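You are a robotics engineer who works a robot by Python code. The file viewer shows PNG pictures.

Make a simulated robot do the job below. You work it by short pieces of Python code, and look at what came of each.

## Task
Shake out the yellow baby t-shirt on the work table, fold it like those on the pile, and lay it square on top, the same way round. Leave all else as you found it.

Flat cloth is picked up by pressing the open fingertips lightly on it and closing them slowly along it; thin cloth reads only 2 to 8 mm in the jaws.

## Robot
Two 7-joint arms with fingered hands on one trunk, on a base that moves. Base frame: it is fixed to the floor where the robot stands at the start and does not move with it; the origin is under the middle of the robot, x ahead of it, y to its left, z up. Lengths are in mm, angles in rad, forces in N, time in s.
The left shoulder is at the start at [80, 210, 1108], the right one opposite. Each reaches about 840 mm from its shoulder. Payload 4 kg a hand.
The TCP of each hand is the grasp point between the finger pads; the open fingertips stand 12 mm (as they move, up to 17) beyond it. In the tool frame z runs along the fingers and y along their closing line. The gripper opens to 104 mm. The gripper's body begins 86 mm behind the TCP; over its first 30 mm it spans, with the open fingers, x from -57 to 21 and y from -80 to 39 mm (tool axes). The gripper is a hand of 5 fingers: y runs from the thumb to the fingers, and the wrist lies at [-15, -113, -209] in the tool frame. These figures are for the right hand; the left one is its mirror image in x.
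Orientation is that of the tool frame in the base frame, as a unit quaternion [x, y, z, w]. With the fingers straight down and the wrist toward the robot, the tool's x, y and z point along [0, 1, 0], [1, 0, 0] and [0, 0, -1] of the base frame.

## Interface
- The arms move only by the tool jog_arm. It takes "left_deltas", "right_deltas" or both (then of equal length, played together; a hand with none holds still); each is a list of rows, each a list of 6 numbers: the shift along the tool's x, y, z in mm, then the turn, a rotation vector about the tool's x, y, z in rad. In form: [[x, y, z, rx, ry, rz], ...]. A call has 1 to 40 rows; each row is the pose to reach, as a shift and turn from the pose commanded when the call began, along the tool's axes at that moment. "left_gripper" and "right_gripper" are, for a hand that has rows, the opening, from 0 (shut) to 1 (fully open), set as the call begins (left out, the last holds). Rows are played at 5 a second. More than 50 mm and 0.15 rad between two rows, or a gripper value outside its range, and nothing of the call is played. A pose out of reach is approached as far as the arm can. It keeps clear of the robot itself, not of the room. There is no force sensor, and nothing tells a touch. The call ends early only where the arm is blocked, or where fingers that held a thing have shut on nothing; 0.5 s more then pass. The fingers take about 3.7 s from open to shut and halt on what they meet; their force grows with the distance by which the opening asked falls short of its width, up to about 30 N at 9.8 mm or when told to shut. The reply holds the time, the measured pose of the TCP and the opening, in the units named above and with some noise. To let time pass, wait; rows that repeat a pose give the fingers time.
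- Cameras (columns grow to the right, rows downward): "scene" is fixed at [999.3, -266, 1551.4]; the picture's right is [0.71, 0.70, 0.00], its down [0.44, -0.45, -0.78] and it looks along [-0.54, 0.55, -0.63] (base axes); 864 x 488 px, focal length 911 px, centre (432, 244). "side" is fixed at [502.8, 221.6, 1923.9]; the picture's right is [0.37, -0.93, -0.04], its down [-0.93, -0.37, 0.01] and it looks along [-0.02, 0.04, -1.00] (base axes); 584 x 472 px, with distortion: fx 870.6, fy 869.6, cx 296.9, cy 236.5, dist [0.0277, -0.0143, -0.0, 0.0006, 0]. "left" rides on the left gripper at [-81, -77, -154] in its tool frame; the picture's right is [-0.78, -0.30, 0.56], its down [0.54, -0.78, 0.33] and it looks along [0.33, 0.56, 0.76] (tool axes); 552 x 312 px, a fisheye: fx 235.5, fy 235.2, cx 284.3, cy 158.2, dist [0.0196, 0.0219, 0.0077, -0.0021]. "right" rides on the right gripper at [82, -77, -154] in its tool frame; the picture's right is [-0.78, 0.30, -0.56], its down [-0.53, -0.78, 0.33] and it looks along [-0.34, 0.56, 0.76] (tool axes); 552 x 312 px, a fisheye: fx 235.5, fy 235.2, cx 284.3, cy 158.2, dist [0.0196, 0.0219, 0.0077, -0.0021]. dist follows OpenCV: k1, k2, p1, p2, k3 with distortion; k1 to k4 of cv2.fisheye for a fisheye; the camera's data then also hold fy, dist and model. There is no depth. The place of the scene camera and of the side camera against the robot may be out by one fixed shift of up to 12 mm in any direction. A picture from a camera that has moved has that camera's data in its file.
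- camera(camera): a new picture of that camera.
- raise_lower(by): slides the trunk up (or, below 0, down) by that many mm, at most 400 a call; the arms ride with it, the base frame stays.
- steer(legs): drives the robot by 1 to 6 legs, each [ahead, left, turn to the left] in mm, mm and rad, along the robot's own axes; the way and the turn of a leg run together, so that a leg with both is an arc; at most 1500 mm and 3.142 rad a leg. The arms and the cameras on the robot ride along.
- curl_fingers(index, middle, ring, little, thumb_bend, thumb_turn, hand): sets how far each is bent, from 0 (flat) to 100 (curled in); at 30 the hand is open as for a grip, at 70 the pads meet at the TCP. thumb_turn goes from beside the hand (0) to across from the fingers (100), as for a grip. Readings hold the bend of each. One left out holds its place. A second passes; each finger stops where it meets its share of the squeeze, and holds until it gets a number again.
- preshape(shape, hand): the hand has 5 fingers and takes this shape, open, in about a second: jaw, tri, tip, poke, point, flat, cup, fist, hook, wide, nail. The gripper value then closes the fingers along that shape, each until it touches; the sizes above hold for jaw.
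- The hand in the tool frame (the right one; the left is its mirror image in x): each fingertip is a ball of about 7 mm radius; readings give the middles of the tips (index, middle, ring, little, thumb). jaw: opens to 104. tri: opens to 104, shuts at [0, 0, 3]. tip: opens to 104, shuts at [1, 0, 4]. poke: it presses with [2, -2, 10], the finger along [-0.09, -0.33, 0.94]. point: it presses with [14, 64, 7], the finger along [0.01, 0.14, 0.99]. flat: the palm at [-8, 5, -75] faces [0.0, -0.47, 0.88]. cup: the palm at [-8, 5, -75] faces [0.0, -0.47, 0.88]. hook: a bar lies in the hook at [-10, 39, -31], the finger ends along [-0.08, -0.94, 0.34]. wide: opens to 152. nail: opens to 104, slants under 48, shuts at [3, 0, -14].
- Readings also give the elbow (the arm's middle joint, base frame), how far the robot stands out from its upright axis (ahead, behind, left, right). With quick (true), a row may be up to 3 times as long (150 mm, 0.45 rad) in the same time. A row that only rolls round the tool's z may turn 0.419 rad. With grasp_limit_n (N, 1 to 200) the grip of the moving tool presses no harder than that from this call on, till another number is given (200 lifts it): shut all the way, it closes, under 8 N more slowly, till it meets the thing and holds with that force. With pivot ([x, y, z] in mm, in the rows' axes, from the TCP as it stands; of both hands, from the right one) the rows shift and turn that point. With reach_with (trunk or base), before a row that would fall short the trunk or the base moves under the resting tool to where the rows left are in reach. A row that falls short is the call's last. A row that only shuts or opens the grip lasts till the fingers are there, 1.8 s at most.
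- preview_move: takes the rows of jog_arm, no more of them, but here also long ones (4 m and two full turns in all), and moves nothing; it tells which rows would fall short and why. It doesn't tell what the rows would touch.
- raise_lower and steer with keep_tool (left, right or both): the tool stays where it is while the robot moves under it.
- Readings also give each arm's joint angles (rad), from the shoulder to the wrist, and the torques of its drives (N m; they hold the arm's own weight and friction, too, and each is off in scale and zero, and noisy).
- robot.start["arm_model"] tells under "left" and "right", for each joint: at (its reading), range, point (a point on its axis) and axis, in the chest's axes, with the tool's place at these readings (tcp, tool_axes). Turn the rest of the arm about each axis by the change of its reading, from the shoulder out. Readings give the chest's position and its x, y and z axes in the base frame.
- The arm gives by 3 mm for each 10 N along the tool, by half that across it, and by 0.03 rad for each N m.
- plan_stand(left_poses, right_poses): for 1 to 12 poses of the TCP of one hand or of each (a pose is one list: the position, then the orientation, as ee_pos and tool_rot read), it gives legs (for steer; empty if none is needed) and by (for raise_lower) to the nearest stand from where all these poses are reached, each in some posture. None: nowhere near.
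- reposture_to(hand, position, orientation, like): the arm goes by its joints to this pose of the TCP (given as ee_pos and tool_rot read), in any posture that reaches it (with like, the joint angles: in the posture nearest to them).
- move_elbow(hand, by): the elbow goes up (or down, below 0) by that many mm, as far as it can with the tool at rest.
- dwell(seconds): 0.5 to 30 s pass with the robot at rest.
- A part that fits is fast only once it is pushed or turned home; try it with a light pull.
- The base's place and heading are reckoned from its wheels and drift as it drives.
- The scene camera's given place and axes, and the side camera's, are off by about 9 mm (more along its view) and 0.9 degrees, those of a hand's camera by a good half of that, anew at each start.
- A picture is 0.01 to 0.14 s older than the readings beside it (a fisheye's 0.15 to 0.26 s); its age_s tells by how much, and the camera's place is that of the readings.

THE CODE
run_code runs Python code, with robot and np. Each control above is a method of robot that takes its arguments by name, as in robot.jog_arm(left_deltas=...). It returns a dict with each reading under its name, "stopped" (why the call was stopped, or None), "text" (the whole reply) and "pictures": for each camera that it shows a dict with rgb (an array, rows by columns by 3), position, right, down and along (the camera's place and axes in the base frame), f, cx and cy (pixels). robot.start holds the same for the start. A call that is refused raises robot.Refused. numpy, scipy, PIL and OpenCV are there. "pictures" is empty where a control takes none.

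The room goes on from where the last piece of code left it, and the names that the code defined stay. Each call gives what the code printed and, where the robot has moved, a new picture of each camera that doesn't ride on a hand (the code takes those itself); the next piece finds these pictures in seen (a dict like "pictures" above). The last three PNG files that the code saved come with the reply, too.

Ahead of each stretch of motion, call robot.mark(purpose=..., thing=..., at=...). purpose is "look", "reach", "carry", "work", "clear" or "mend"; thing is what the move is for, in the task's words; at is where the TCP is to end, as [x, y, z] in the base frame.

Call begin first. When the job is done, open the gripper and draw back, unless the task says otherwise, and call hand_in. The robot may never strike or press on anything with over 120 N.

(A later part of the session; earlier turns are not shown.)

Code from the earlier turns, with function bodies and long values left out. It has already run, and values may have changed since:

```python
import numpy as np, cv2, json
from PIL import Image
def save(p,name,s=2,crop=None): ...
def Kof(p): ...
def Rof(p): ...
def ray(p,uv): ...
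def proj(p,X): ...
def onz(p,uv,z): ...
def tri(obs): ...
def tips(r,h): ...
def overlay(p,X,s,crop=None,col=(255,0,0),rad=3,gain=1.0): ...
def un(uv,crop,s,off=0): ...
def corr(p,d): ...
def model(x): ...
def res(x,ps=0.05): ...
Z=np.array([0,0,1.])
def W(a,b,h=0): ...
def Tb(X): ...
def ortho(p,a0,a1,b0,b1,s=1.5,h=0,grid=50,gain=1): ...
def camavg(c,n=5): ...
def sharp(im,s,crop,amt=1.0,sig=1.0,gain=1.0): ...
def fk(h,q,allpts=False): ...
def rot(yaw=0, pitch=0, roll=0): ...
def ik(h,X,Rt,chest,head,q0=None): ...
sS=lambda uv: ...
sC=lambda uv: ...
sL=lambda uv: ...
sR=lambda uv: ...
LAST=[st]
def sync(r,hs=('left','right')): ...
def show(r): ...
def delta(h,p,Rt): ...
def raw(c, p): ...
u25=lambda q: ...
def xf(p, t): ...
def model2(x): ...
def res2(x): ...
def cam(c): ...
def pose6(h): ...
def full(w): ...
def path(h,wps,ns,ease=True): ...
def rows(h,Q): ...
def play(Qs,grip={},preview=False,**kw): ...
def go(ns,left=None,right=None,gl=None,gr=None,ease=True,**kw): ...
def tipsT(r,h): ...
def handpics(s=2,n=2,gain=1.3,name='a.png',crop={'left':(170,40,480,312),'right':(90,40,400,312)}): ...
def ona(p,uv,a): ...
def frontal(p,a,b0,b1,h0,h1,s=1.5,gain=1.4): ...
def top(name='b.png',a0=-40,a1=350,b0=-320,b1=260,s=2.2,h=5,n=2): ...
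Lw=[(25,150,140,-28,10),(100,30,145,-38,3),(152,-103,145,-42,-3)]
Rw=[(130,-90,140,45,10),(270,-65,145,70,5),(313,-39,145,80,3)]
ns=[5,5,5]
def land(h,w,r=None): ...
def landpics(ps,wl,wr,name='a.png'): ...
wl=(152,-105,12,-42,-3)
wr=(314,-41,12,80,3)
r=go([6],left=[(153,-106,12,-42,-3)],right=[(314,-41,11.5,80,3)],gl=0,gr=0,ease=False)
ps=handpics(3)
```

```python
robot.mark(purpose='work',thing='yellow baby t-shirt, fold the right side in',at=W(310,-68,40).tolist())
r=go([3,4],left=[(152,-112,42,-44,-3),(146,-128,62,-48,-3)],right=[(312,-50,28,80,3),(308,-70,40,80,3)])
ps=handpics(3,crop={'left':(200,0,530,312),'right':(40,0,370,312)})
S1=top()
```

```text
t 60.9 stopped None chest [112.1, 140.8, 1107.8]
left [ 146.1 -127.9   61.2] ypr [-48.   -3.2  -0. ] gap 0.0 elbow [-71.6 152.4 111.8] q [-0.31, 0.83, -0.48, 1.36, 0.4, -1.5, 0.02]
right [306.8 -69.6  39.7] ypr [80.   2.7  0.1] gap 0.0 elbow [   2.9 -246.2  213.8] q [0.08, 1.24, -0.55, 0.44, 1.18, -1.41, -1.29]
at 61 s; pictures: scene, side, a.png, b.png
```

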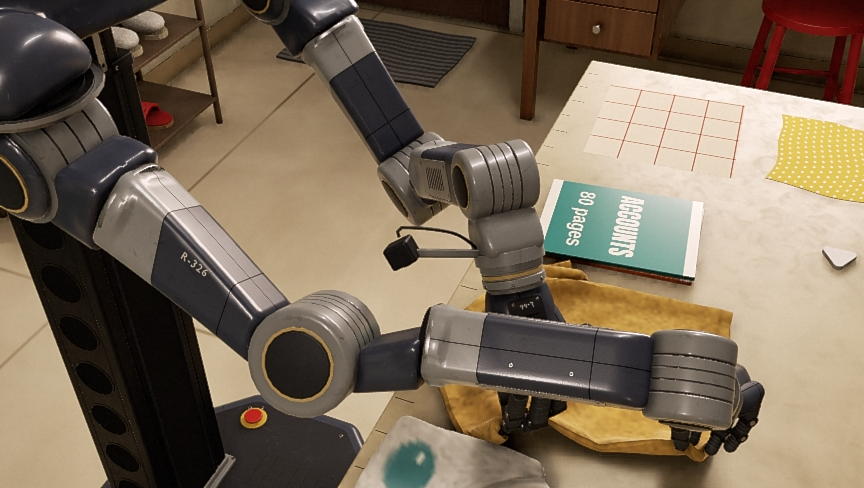

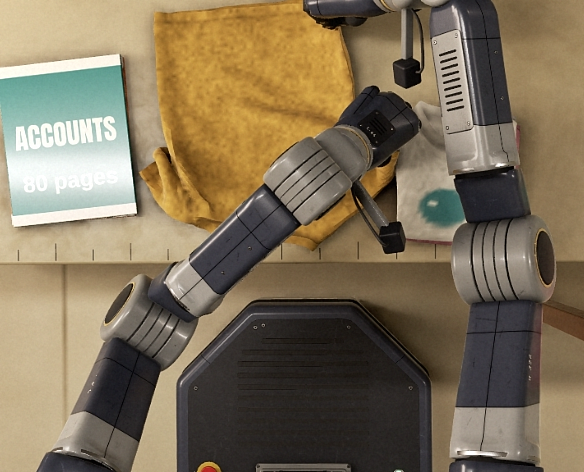

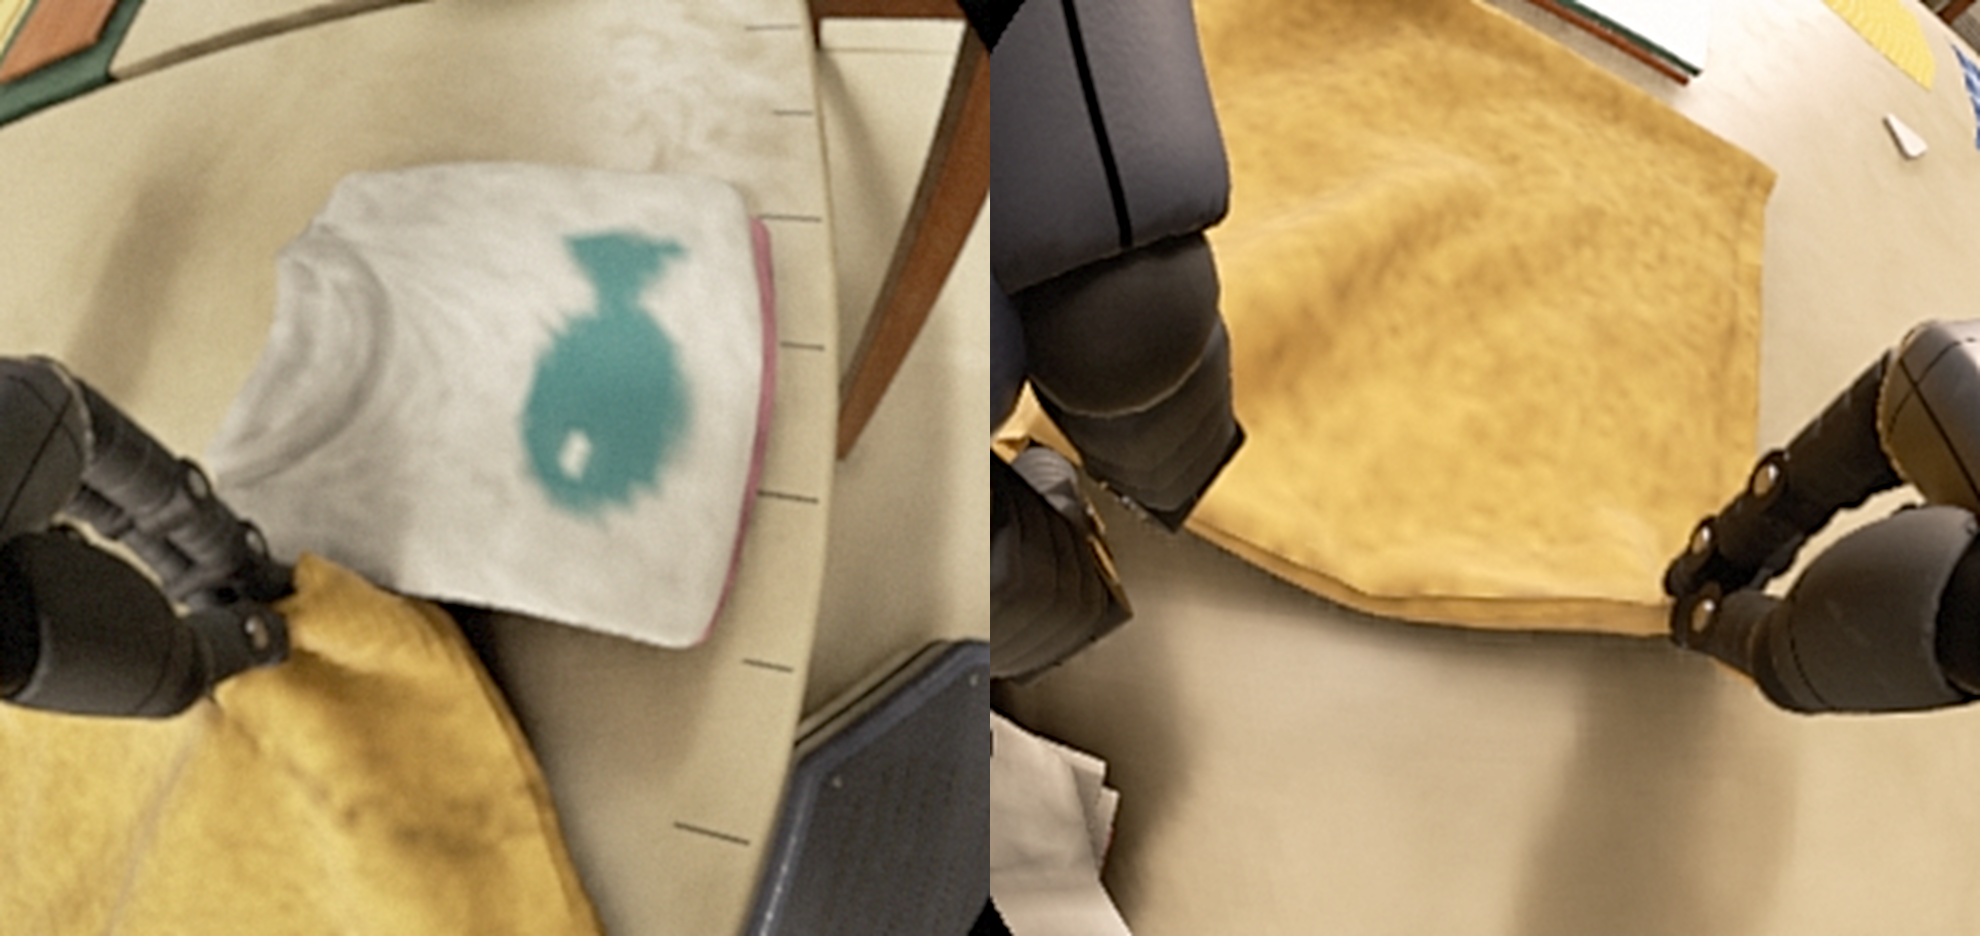

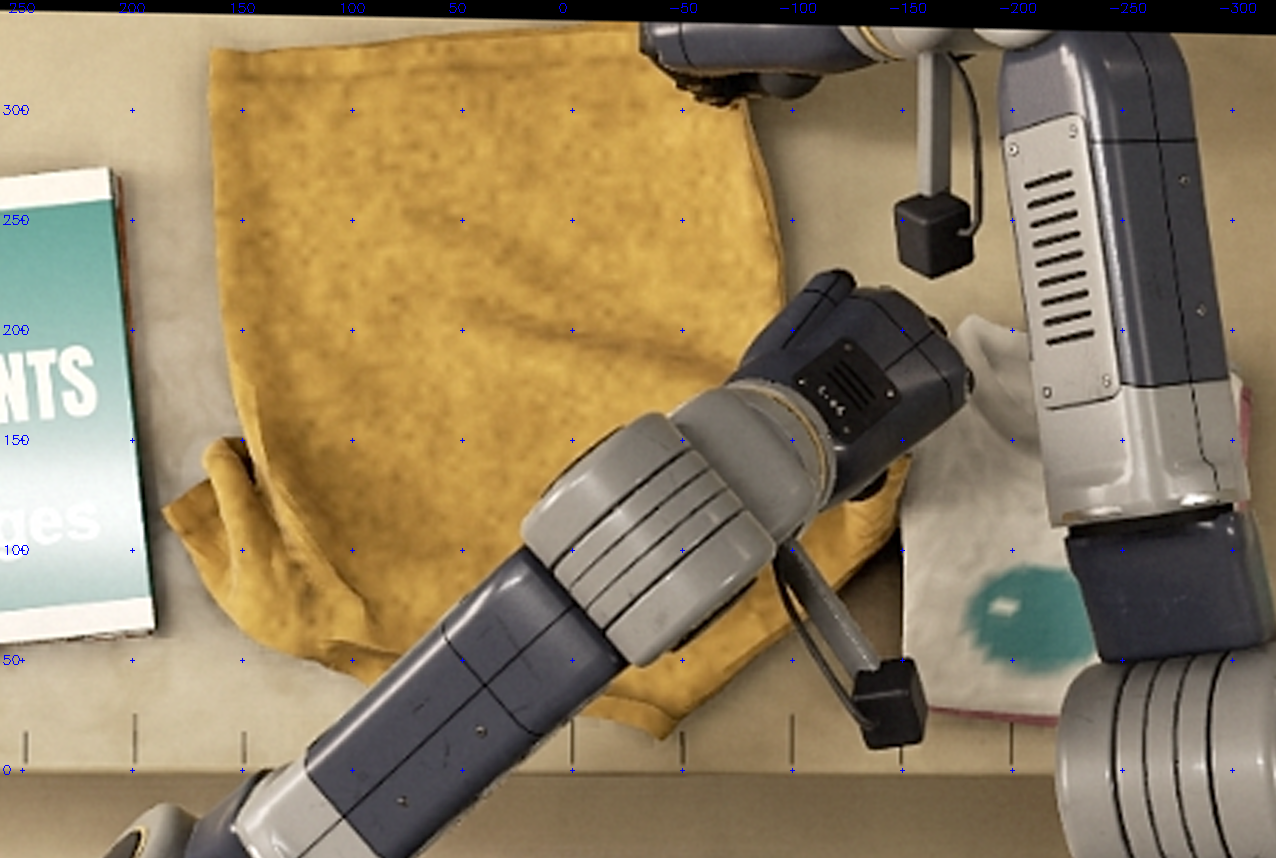

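```python
def handpts(h,q):
    sg=1 if h=='right' else -1;pts=[]
    for x in (12,-8,-28,-46):
        chain=[(x*.8,7,3,8),(x*.9,25,-18,9),(x,40,-48,10),(x,18,-92,13),(x*.8-3,-20,-122,18),(-15,-55,-150,30)]
        for a,b in zip(chain[:-1],chain[1:]):
            for t in(0,.33,.66): pts.append(np.array(a)*(1-t)+np.array(b)*t)
    pts+=[(0,-8,3,8),(2,-25,-35,11),(5,-40,-75,16),(-15,-75,-165,40),(-15,-113,-209,52),(86,-84,-163,27),(45,-90,-175,10)]
    pts=np.array(pts,float);pts[:,0]*=sg
    return W(*q[:3])+rot(*q[3:]).apply(pts[:,:3]),pts[:,3]
def clearance(ns,left,right):
    out=[]
    for ql,qr in zip(np.r_[[pose6('left')],path('left',left,ns)],np.r_[[pose6('right')],path('right',right,ns)]):
        a,ra=handpts('left',ql);b,rb=handpts('right',qr)
        out.append((np.linalg.norm(a[:,None]-b[None],axis=2)-ra[:,None]-rb[None]).min())
    return np.round(out)
Lw=[(142,-80,76,-68,6),(138,-20,64,-92,16),(134,24,28,-108,22)]
Rw=[(305,-50,50,78,3),(303,-22,44,76,2),(301,1,24,74,0)]
ns=[4,4,4]
print(clearance(ns,Lw,Rw));go(ns,left=Lw,right=Rw,preview=True)
```

```text
[15. 16. 19. 22. 27. 32. 38. 44. 49. 54. 60. 65. 67.]
left max step 18 0.121
right max step 10 0.016
every row is in reach
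left fingertips at the last pose, as now bent (base frame): [[548.0, 335.0, 807.0], [564.0, 337.0, 805.0], [582.0, 343.0, 807.0], [598.0, 346.0, 820.0], [554.0, 346.0, 802.0]]
right fingertips at the last pose, as now bent (base frame): [[710.0, 381.0, 800.0], [723.0, 385.0, 799.0], [744.0, 382.0, 804.0], [760.0, 386.0, 816.0], [716.0, 375.0, 801.0]]
at 61 s; pictures: scene, side
```

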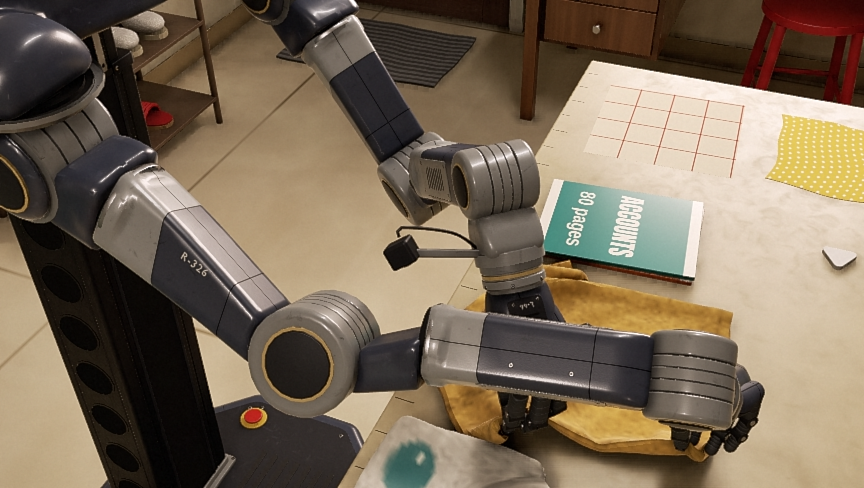

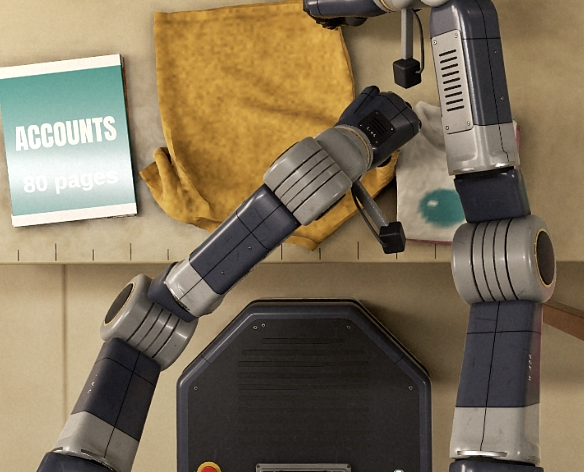

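```python
robot.mark(purpose='work',thing='yellow baby t-shirt, fold the right side in',at=W(301,1,24).tolist())
r=go(ns,left=Lw,right=Rw)
ps=handpics(3,crop={'left':(200,0,530,312),'right':(40,0,370,312)})
S1=top()
```

```text
t 64.4 stopped None chest [111.9, 141.6, 1107.8]
left [135.   24.4  27.4] ypr [-108.2   22.3   -0.1] gap 0.0 elbow [-82.5 238.1  97.8] q [0.13, 0.77, -0.3, 1.04, 1.28, -1.83, -1.48]
right [299.9   0.8  23.3] ypr [73.9 -0.2  0.2] gap 0.0 elbow [  -0.7 -213.7  200.8] q [-0.04, 1.19, -0.58, 0.51, 1.09, -1.28, -1.04]
at 65 s; pictures: scene, side, a.png, b.png
```

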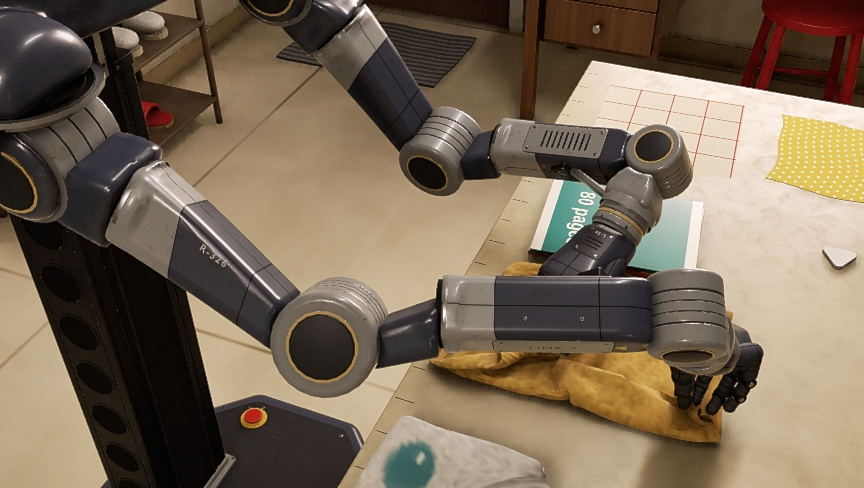

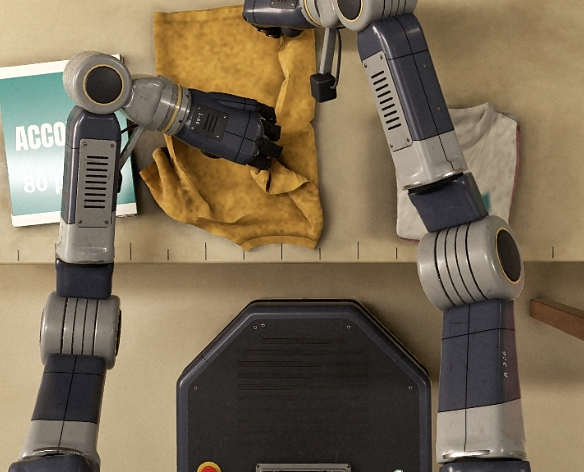

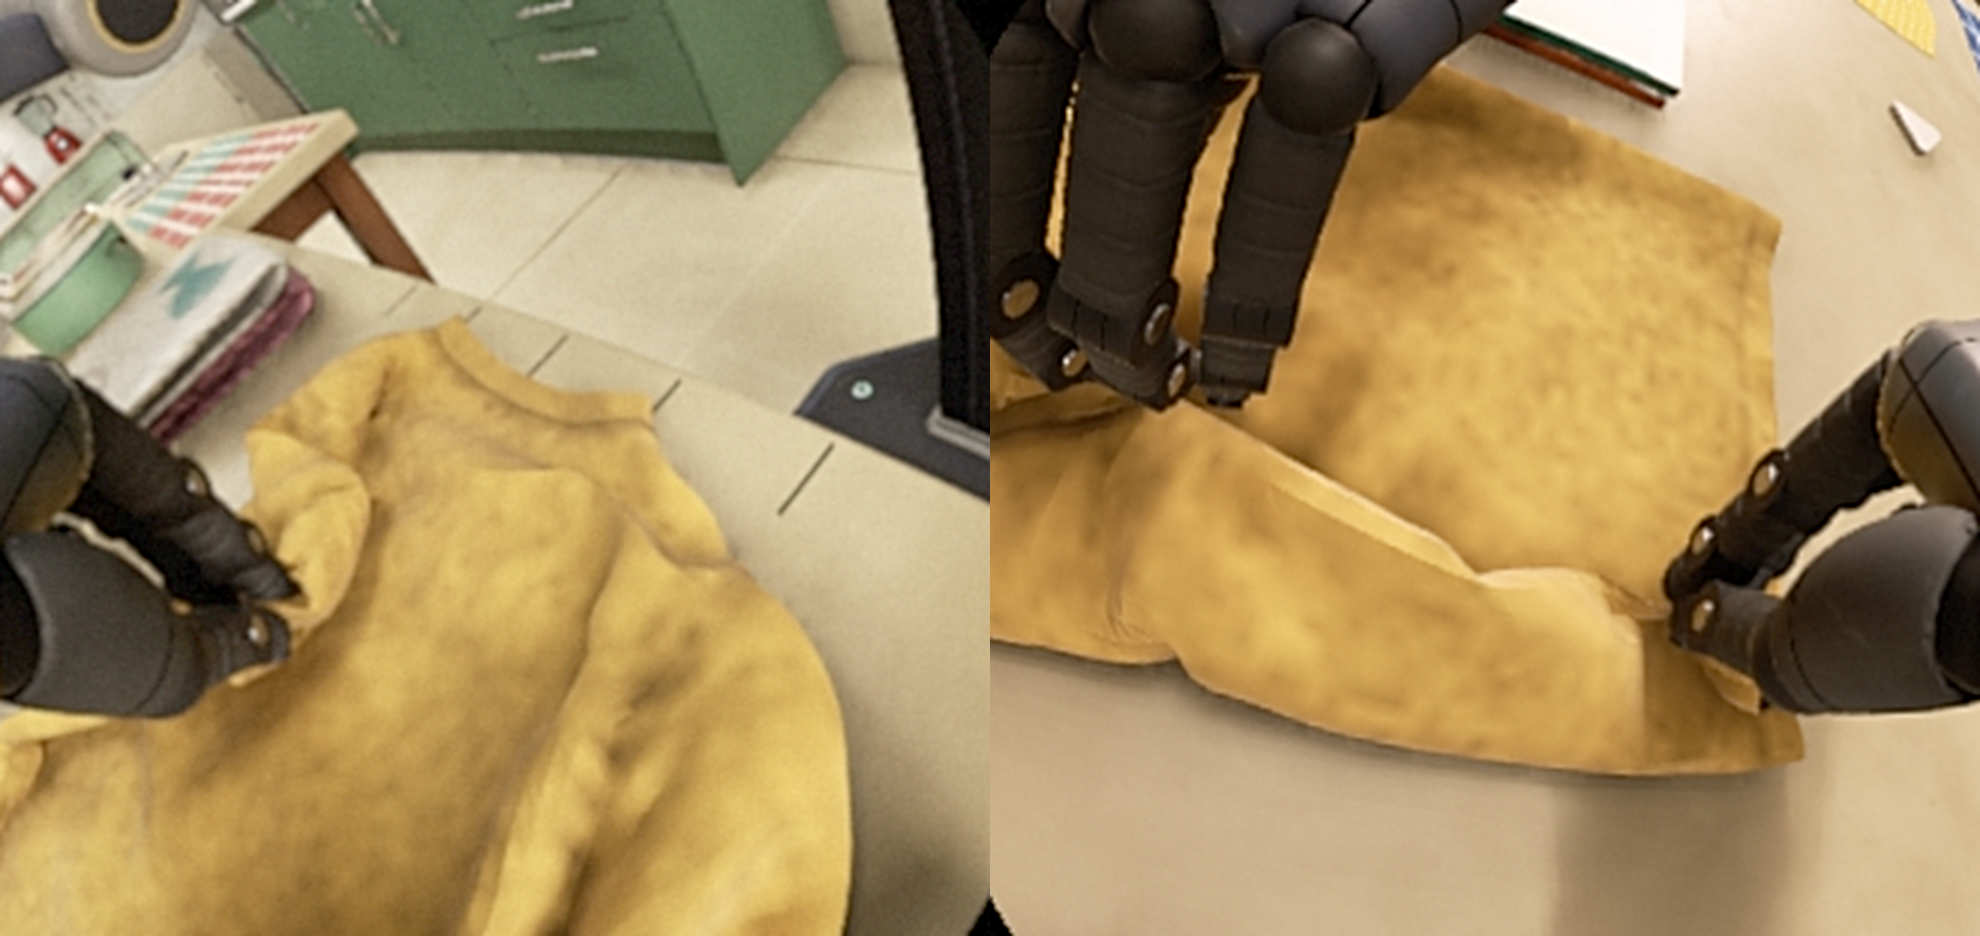

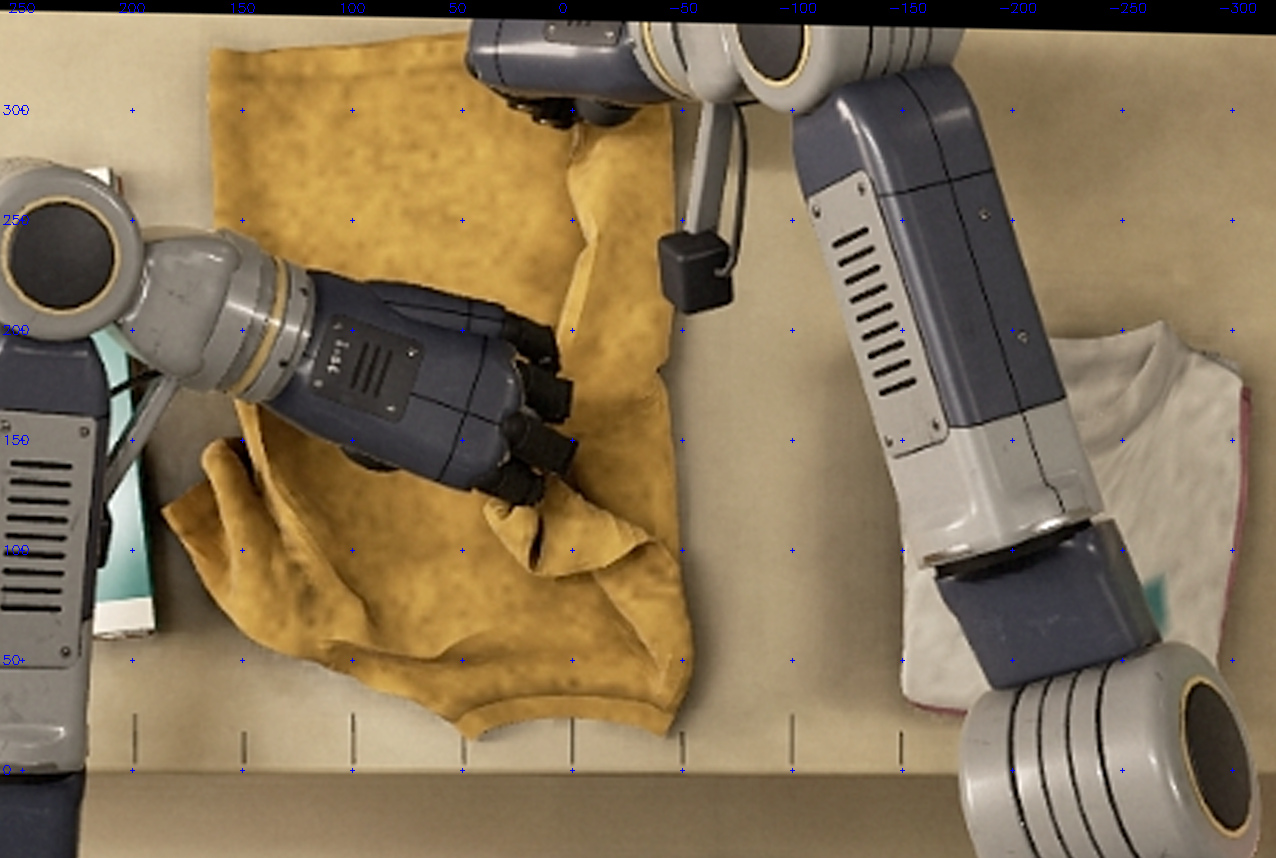

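```python
robot.mark(purpose='work',thing='yellow baby t-shirt, fold the right side in',at=W(300,19,21).tolist())
r=go([4],left=[(118,14,25,-104,20)],right=[(300,20,21,74,0)])
ps=handpics(3,crop={'left':(200,0,530,312),'right':(40,0,370,312)})
S1=top()
```

```text
t 65.9 stopped None chest [111.8, 141.7, 1107.8]
left [118.9  14.6  24.3] ypr [-104.1   20.2   -0.1] gap 0.0 elbow [-103.8  235.6   80.8] q [0.13, 0.68, -0.31, 1.2, 1.23, -1.78, -1.37]
right [299.3  20.2  20.3] ypr [73.9 -0.2  0.2] gap 0.0 elbow [   0.8 -201.4  203.8] q [-0.08, 1.21, -0.58, 0.47, 1.08, -1.25, -1.03]
at 66 s; pictures: scene, side, a.png, b.png
```

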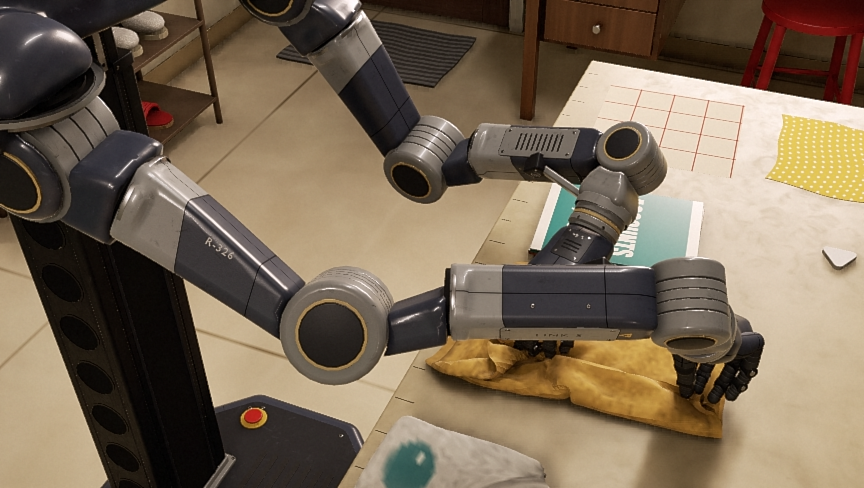

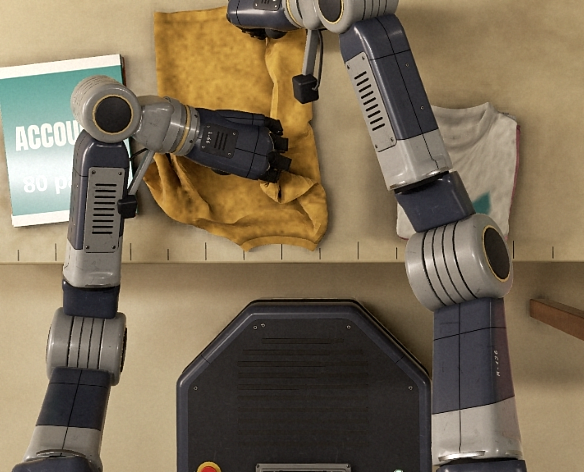

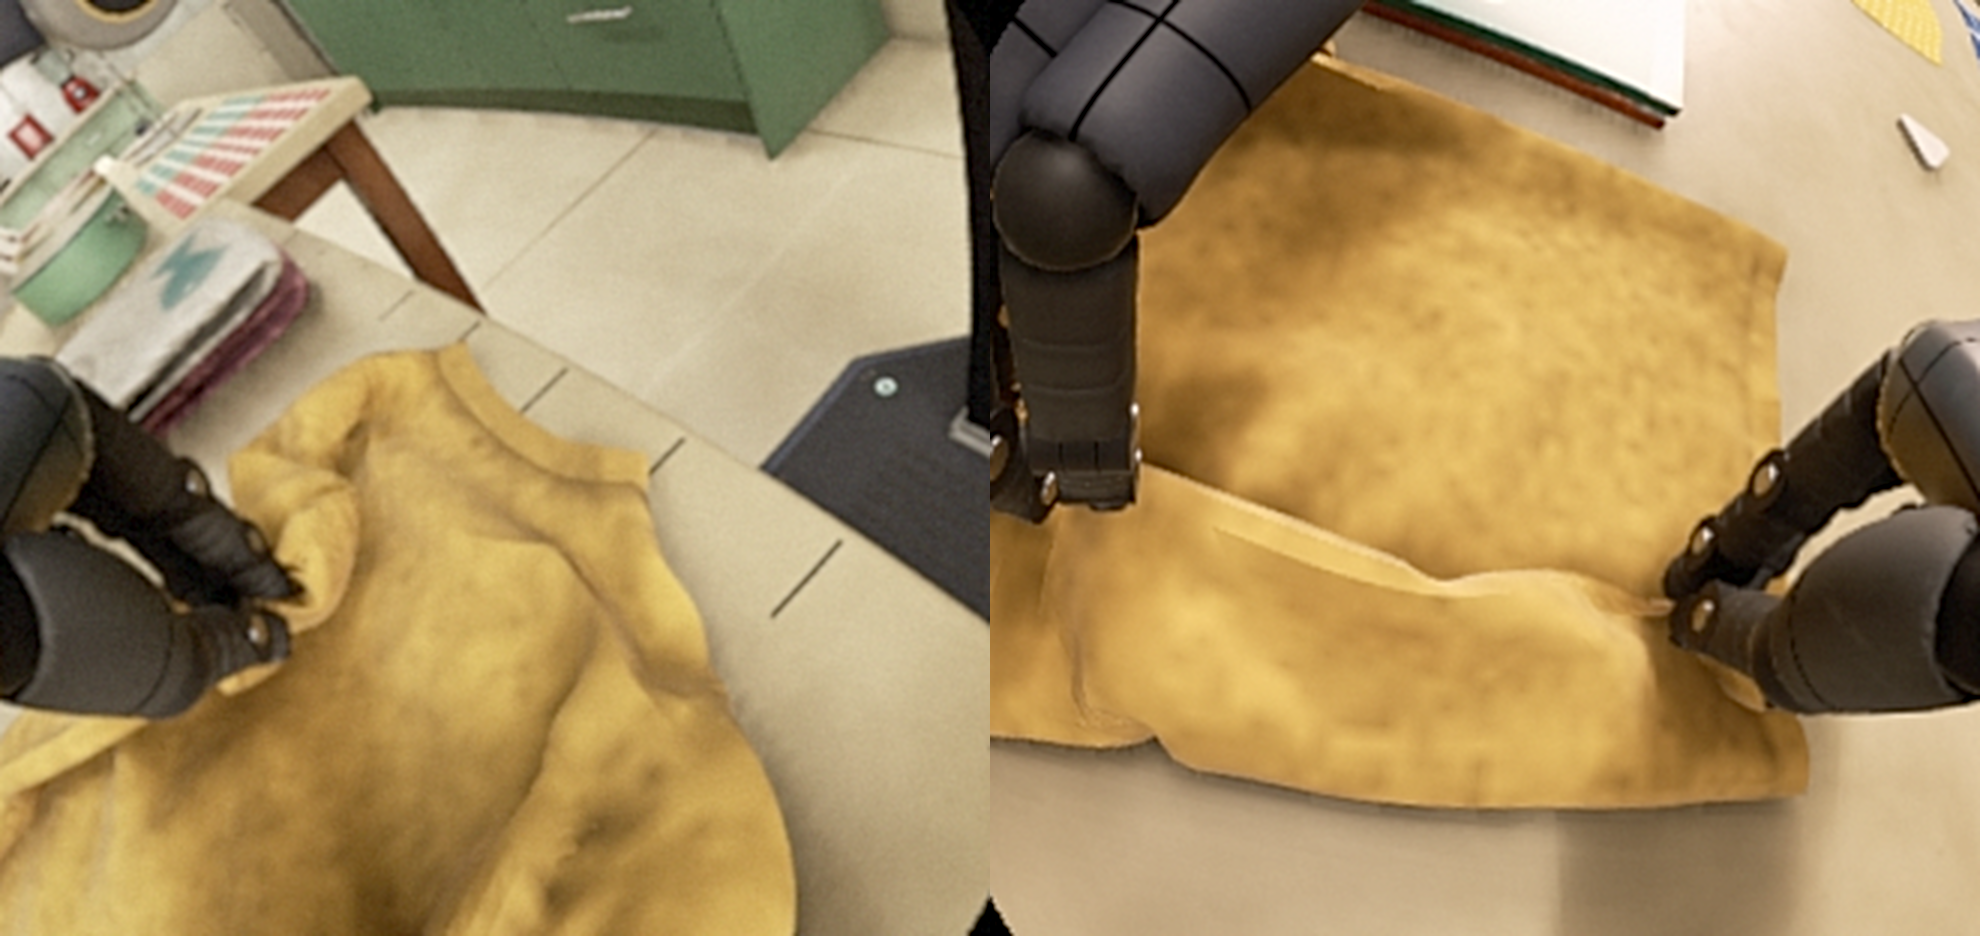

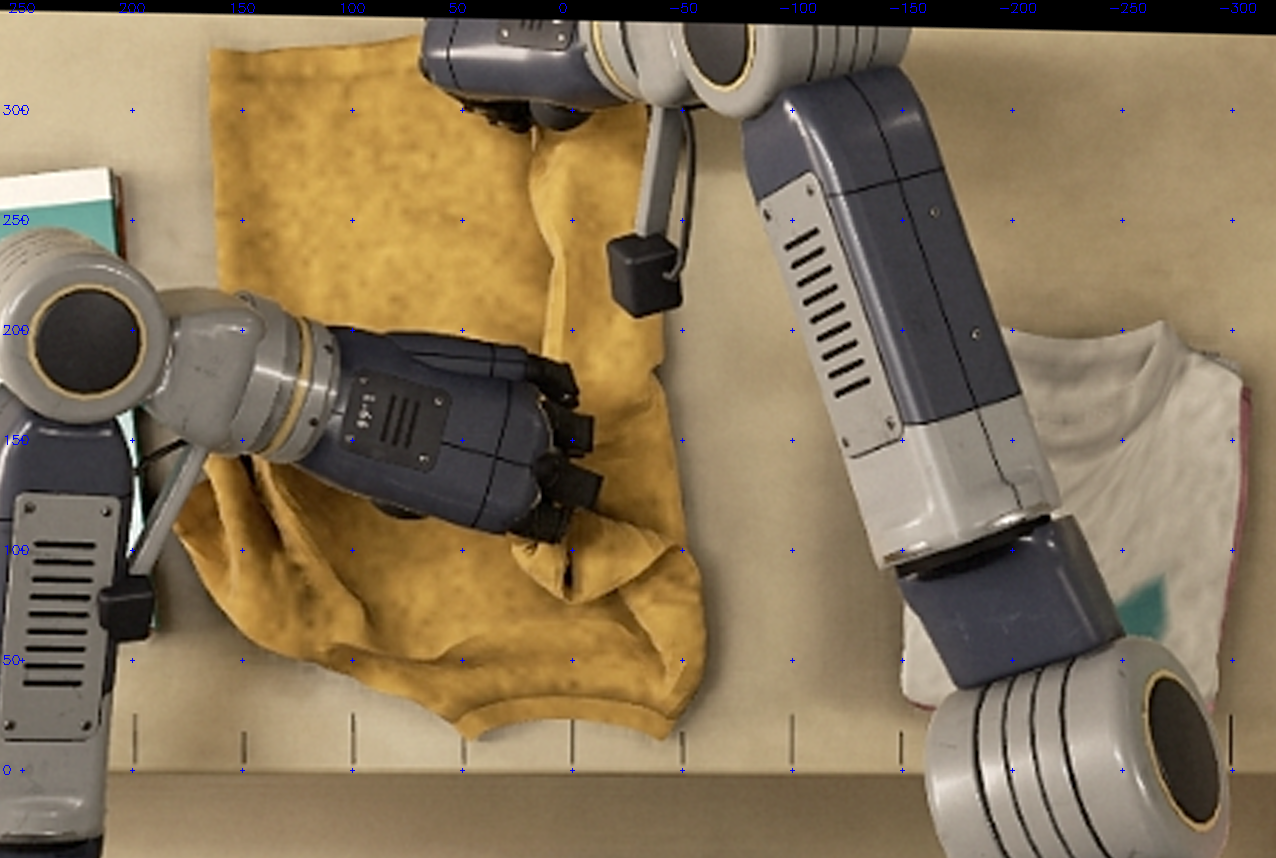

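```python
robot.mark(purpose='clear',thing='yellow baby t-shirt, right side',at=W(118,40,70).tolist())
Lw=[(118,22,28,-104,20),(122,40,65,-102,17),(200,140,105,-90,8),(300,160,70,-80,3)]
Rw=[(300,28,24,74,0),(298,36,60,74,0),(210,-20,115,62,0),(80,-20,125,50,0)]
ns=[4,3,6,6]
print(clearance(ns,Lw,Rw))
r=go(ns,left=Lw,right=Rw,gl=32,gr=32)
ps=handpics(3,crop={'left':(200,0,530,312),'right':(40,0,370,312)})
S1=top()
```

```text
[ 50.  50.  50.  50.  50.  50.  49.  52.  61.  70.  54.  40.  51.  67.  71.  90. 122. 153. 179. 195.]
t 70.1 stopped None chest [111.6, 141.6, 1109.0]
left [301.7 159.5  68. ] ypr [-80.1   3.2  -0.4] gap 32.1 elbow [ -2.9 280.2 221.8] q [0.23, 1.27, -0.45, 0.45, 1.12, -1.57, -1.4]
right [ 78.4 -19.6 125.6] ypr [50.   0.  -0.1] gap 33.5 elbow [ -84.  -282.3  104.8] q [0.28, 0.78, -0.76, 1.95, 0.74, -1.76, 0.06]
at 70 s; pictures: scene, side, a.png, b.png
```

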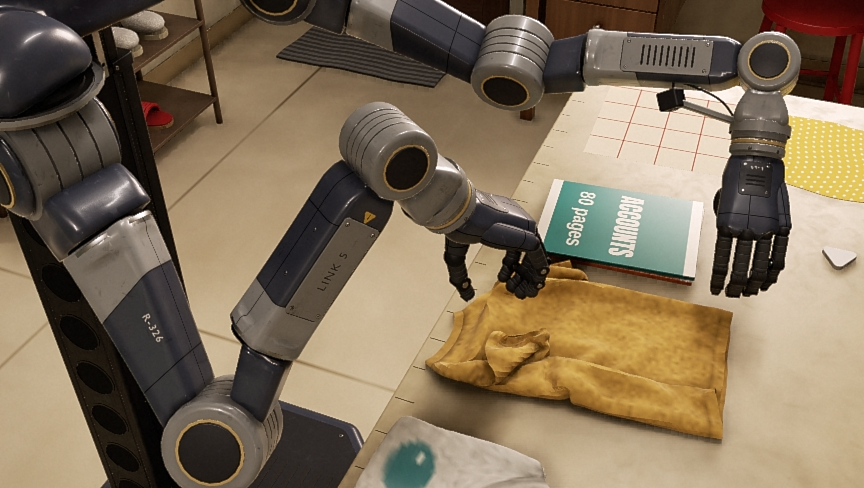

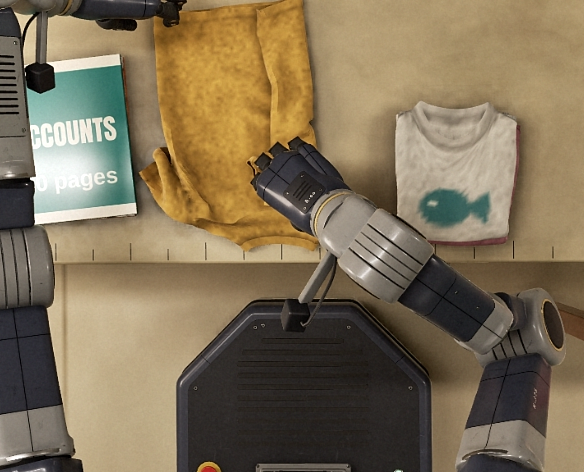

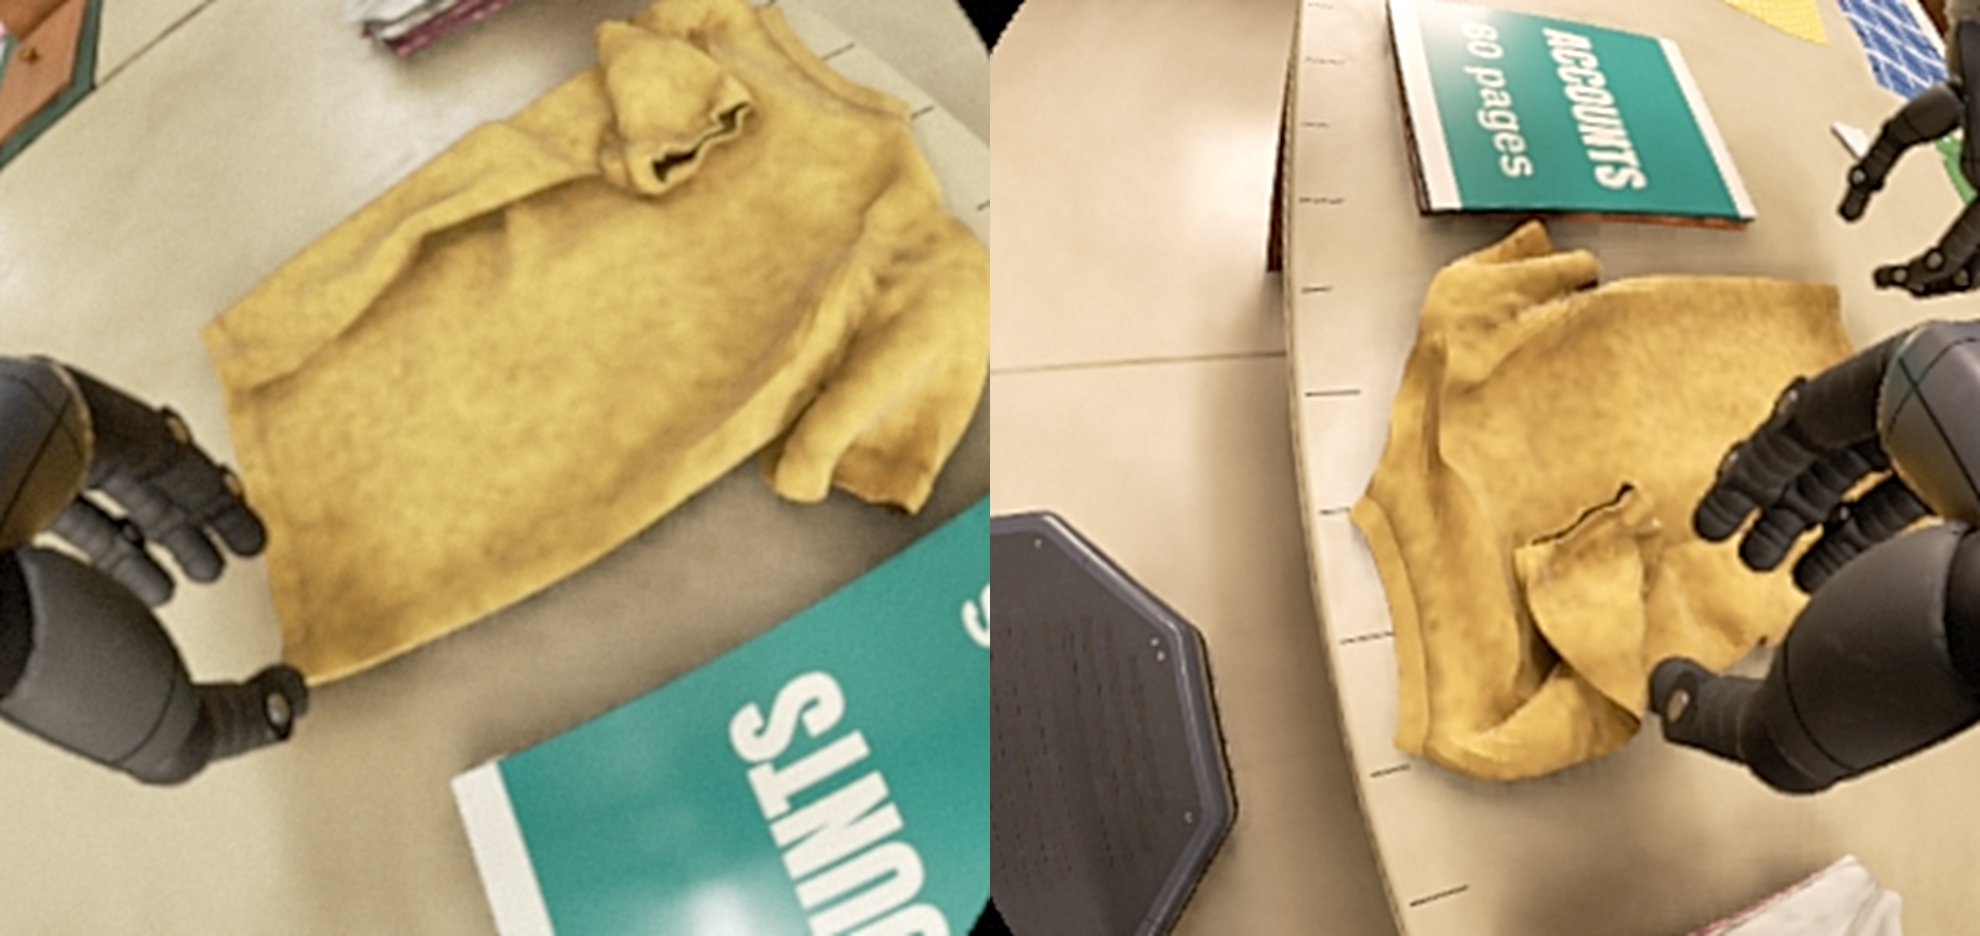

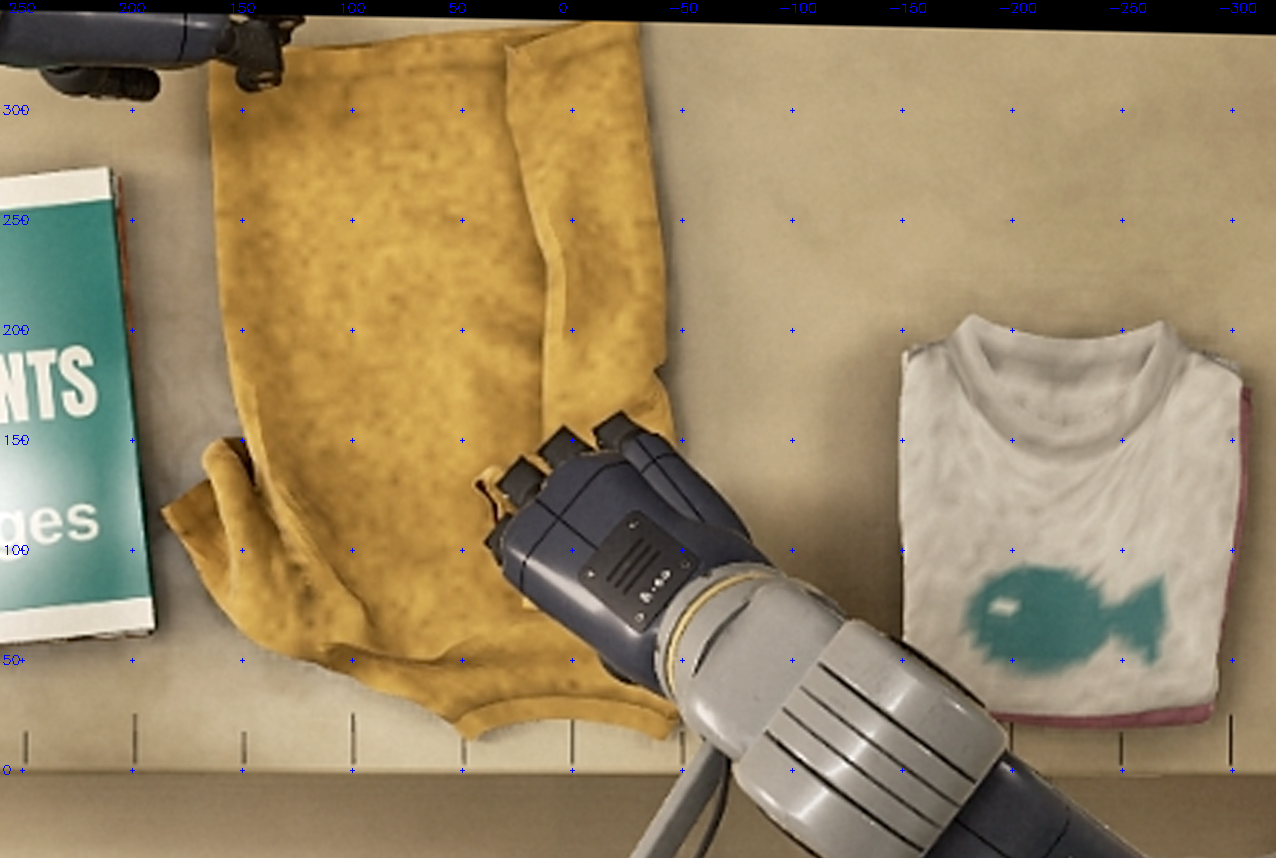

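```python
robot.mark(purpose='reach',thing='yellow baby t-shirt, left cuff and hem corner',at=W(119,161,12).tolist())
Lw=[(303,158,55,-81,3),(303,157,42,-82,3)];Rw=[(108,115,85,50,-1),(119,160,48,50,-3)]
ns=[5,4]
print(clearance(ns,Lw,Rw))
r=go(ns,left=Lw,right=Rw)
ps=handpics(3,name='b.png')
wl=(303,157,12,-82,3);wr=(119,161,12,50,-3)
landpics(ps,wl,wr)
```

```text
[195. 179. 156. 133. 114.  99.  88.  78.  73.  70.]
t 73.1 stopped None chest [111.6, 142.3, 1108.6]
left [303.9 156.2  40.5] ypr [-82.1   3.2  -0.1] gap 32.1 elbow [ -0.8 271.9 221.8] q [0.2, 1.27, -0.44, 0.35, 1.12, -1.53, -1.5]
right [117.7 160.5  47.2] ypr [50.2 -3.3 -0.2] gap 33.5 elbow [ -44.  -178.8  135.8] q [-0.21, 0.92, -0.85, 1.35, 0.56, -1.39, 0.24]
at 73 s; pictures: scene, side, b.png, a.png
```

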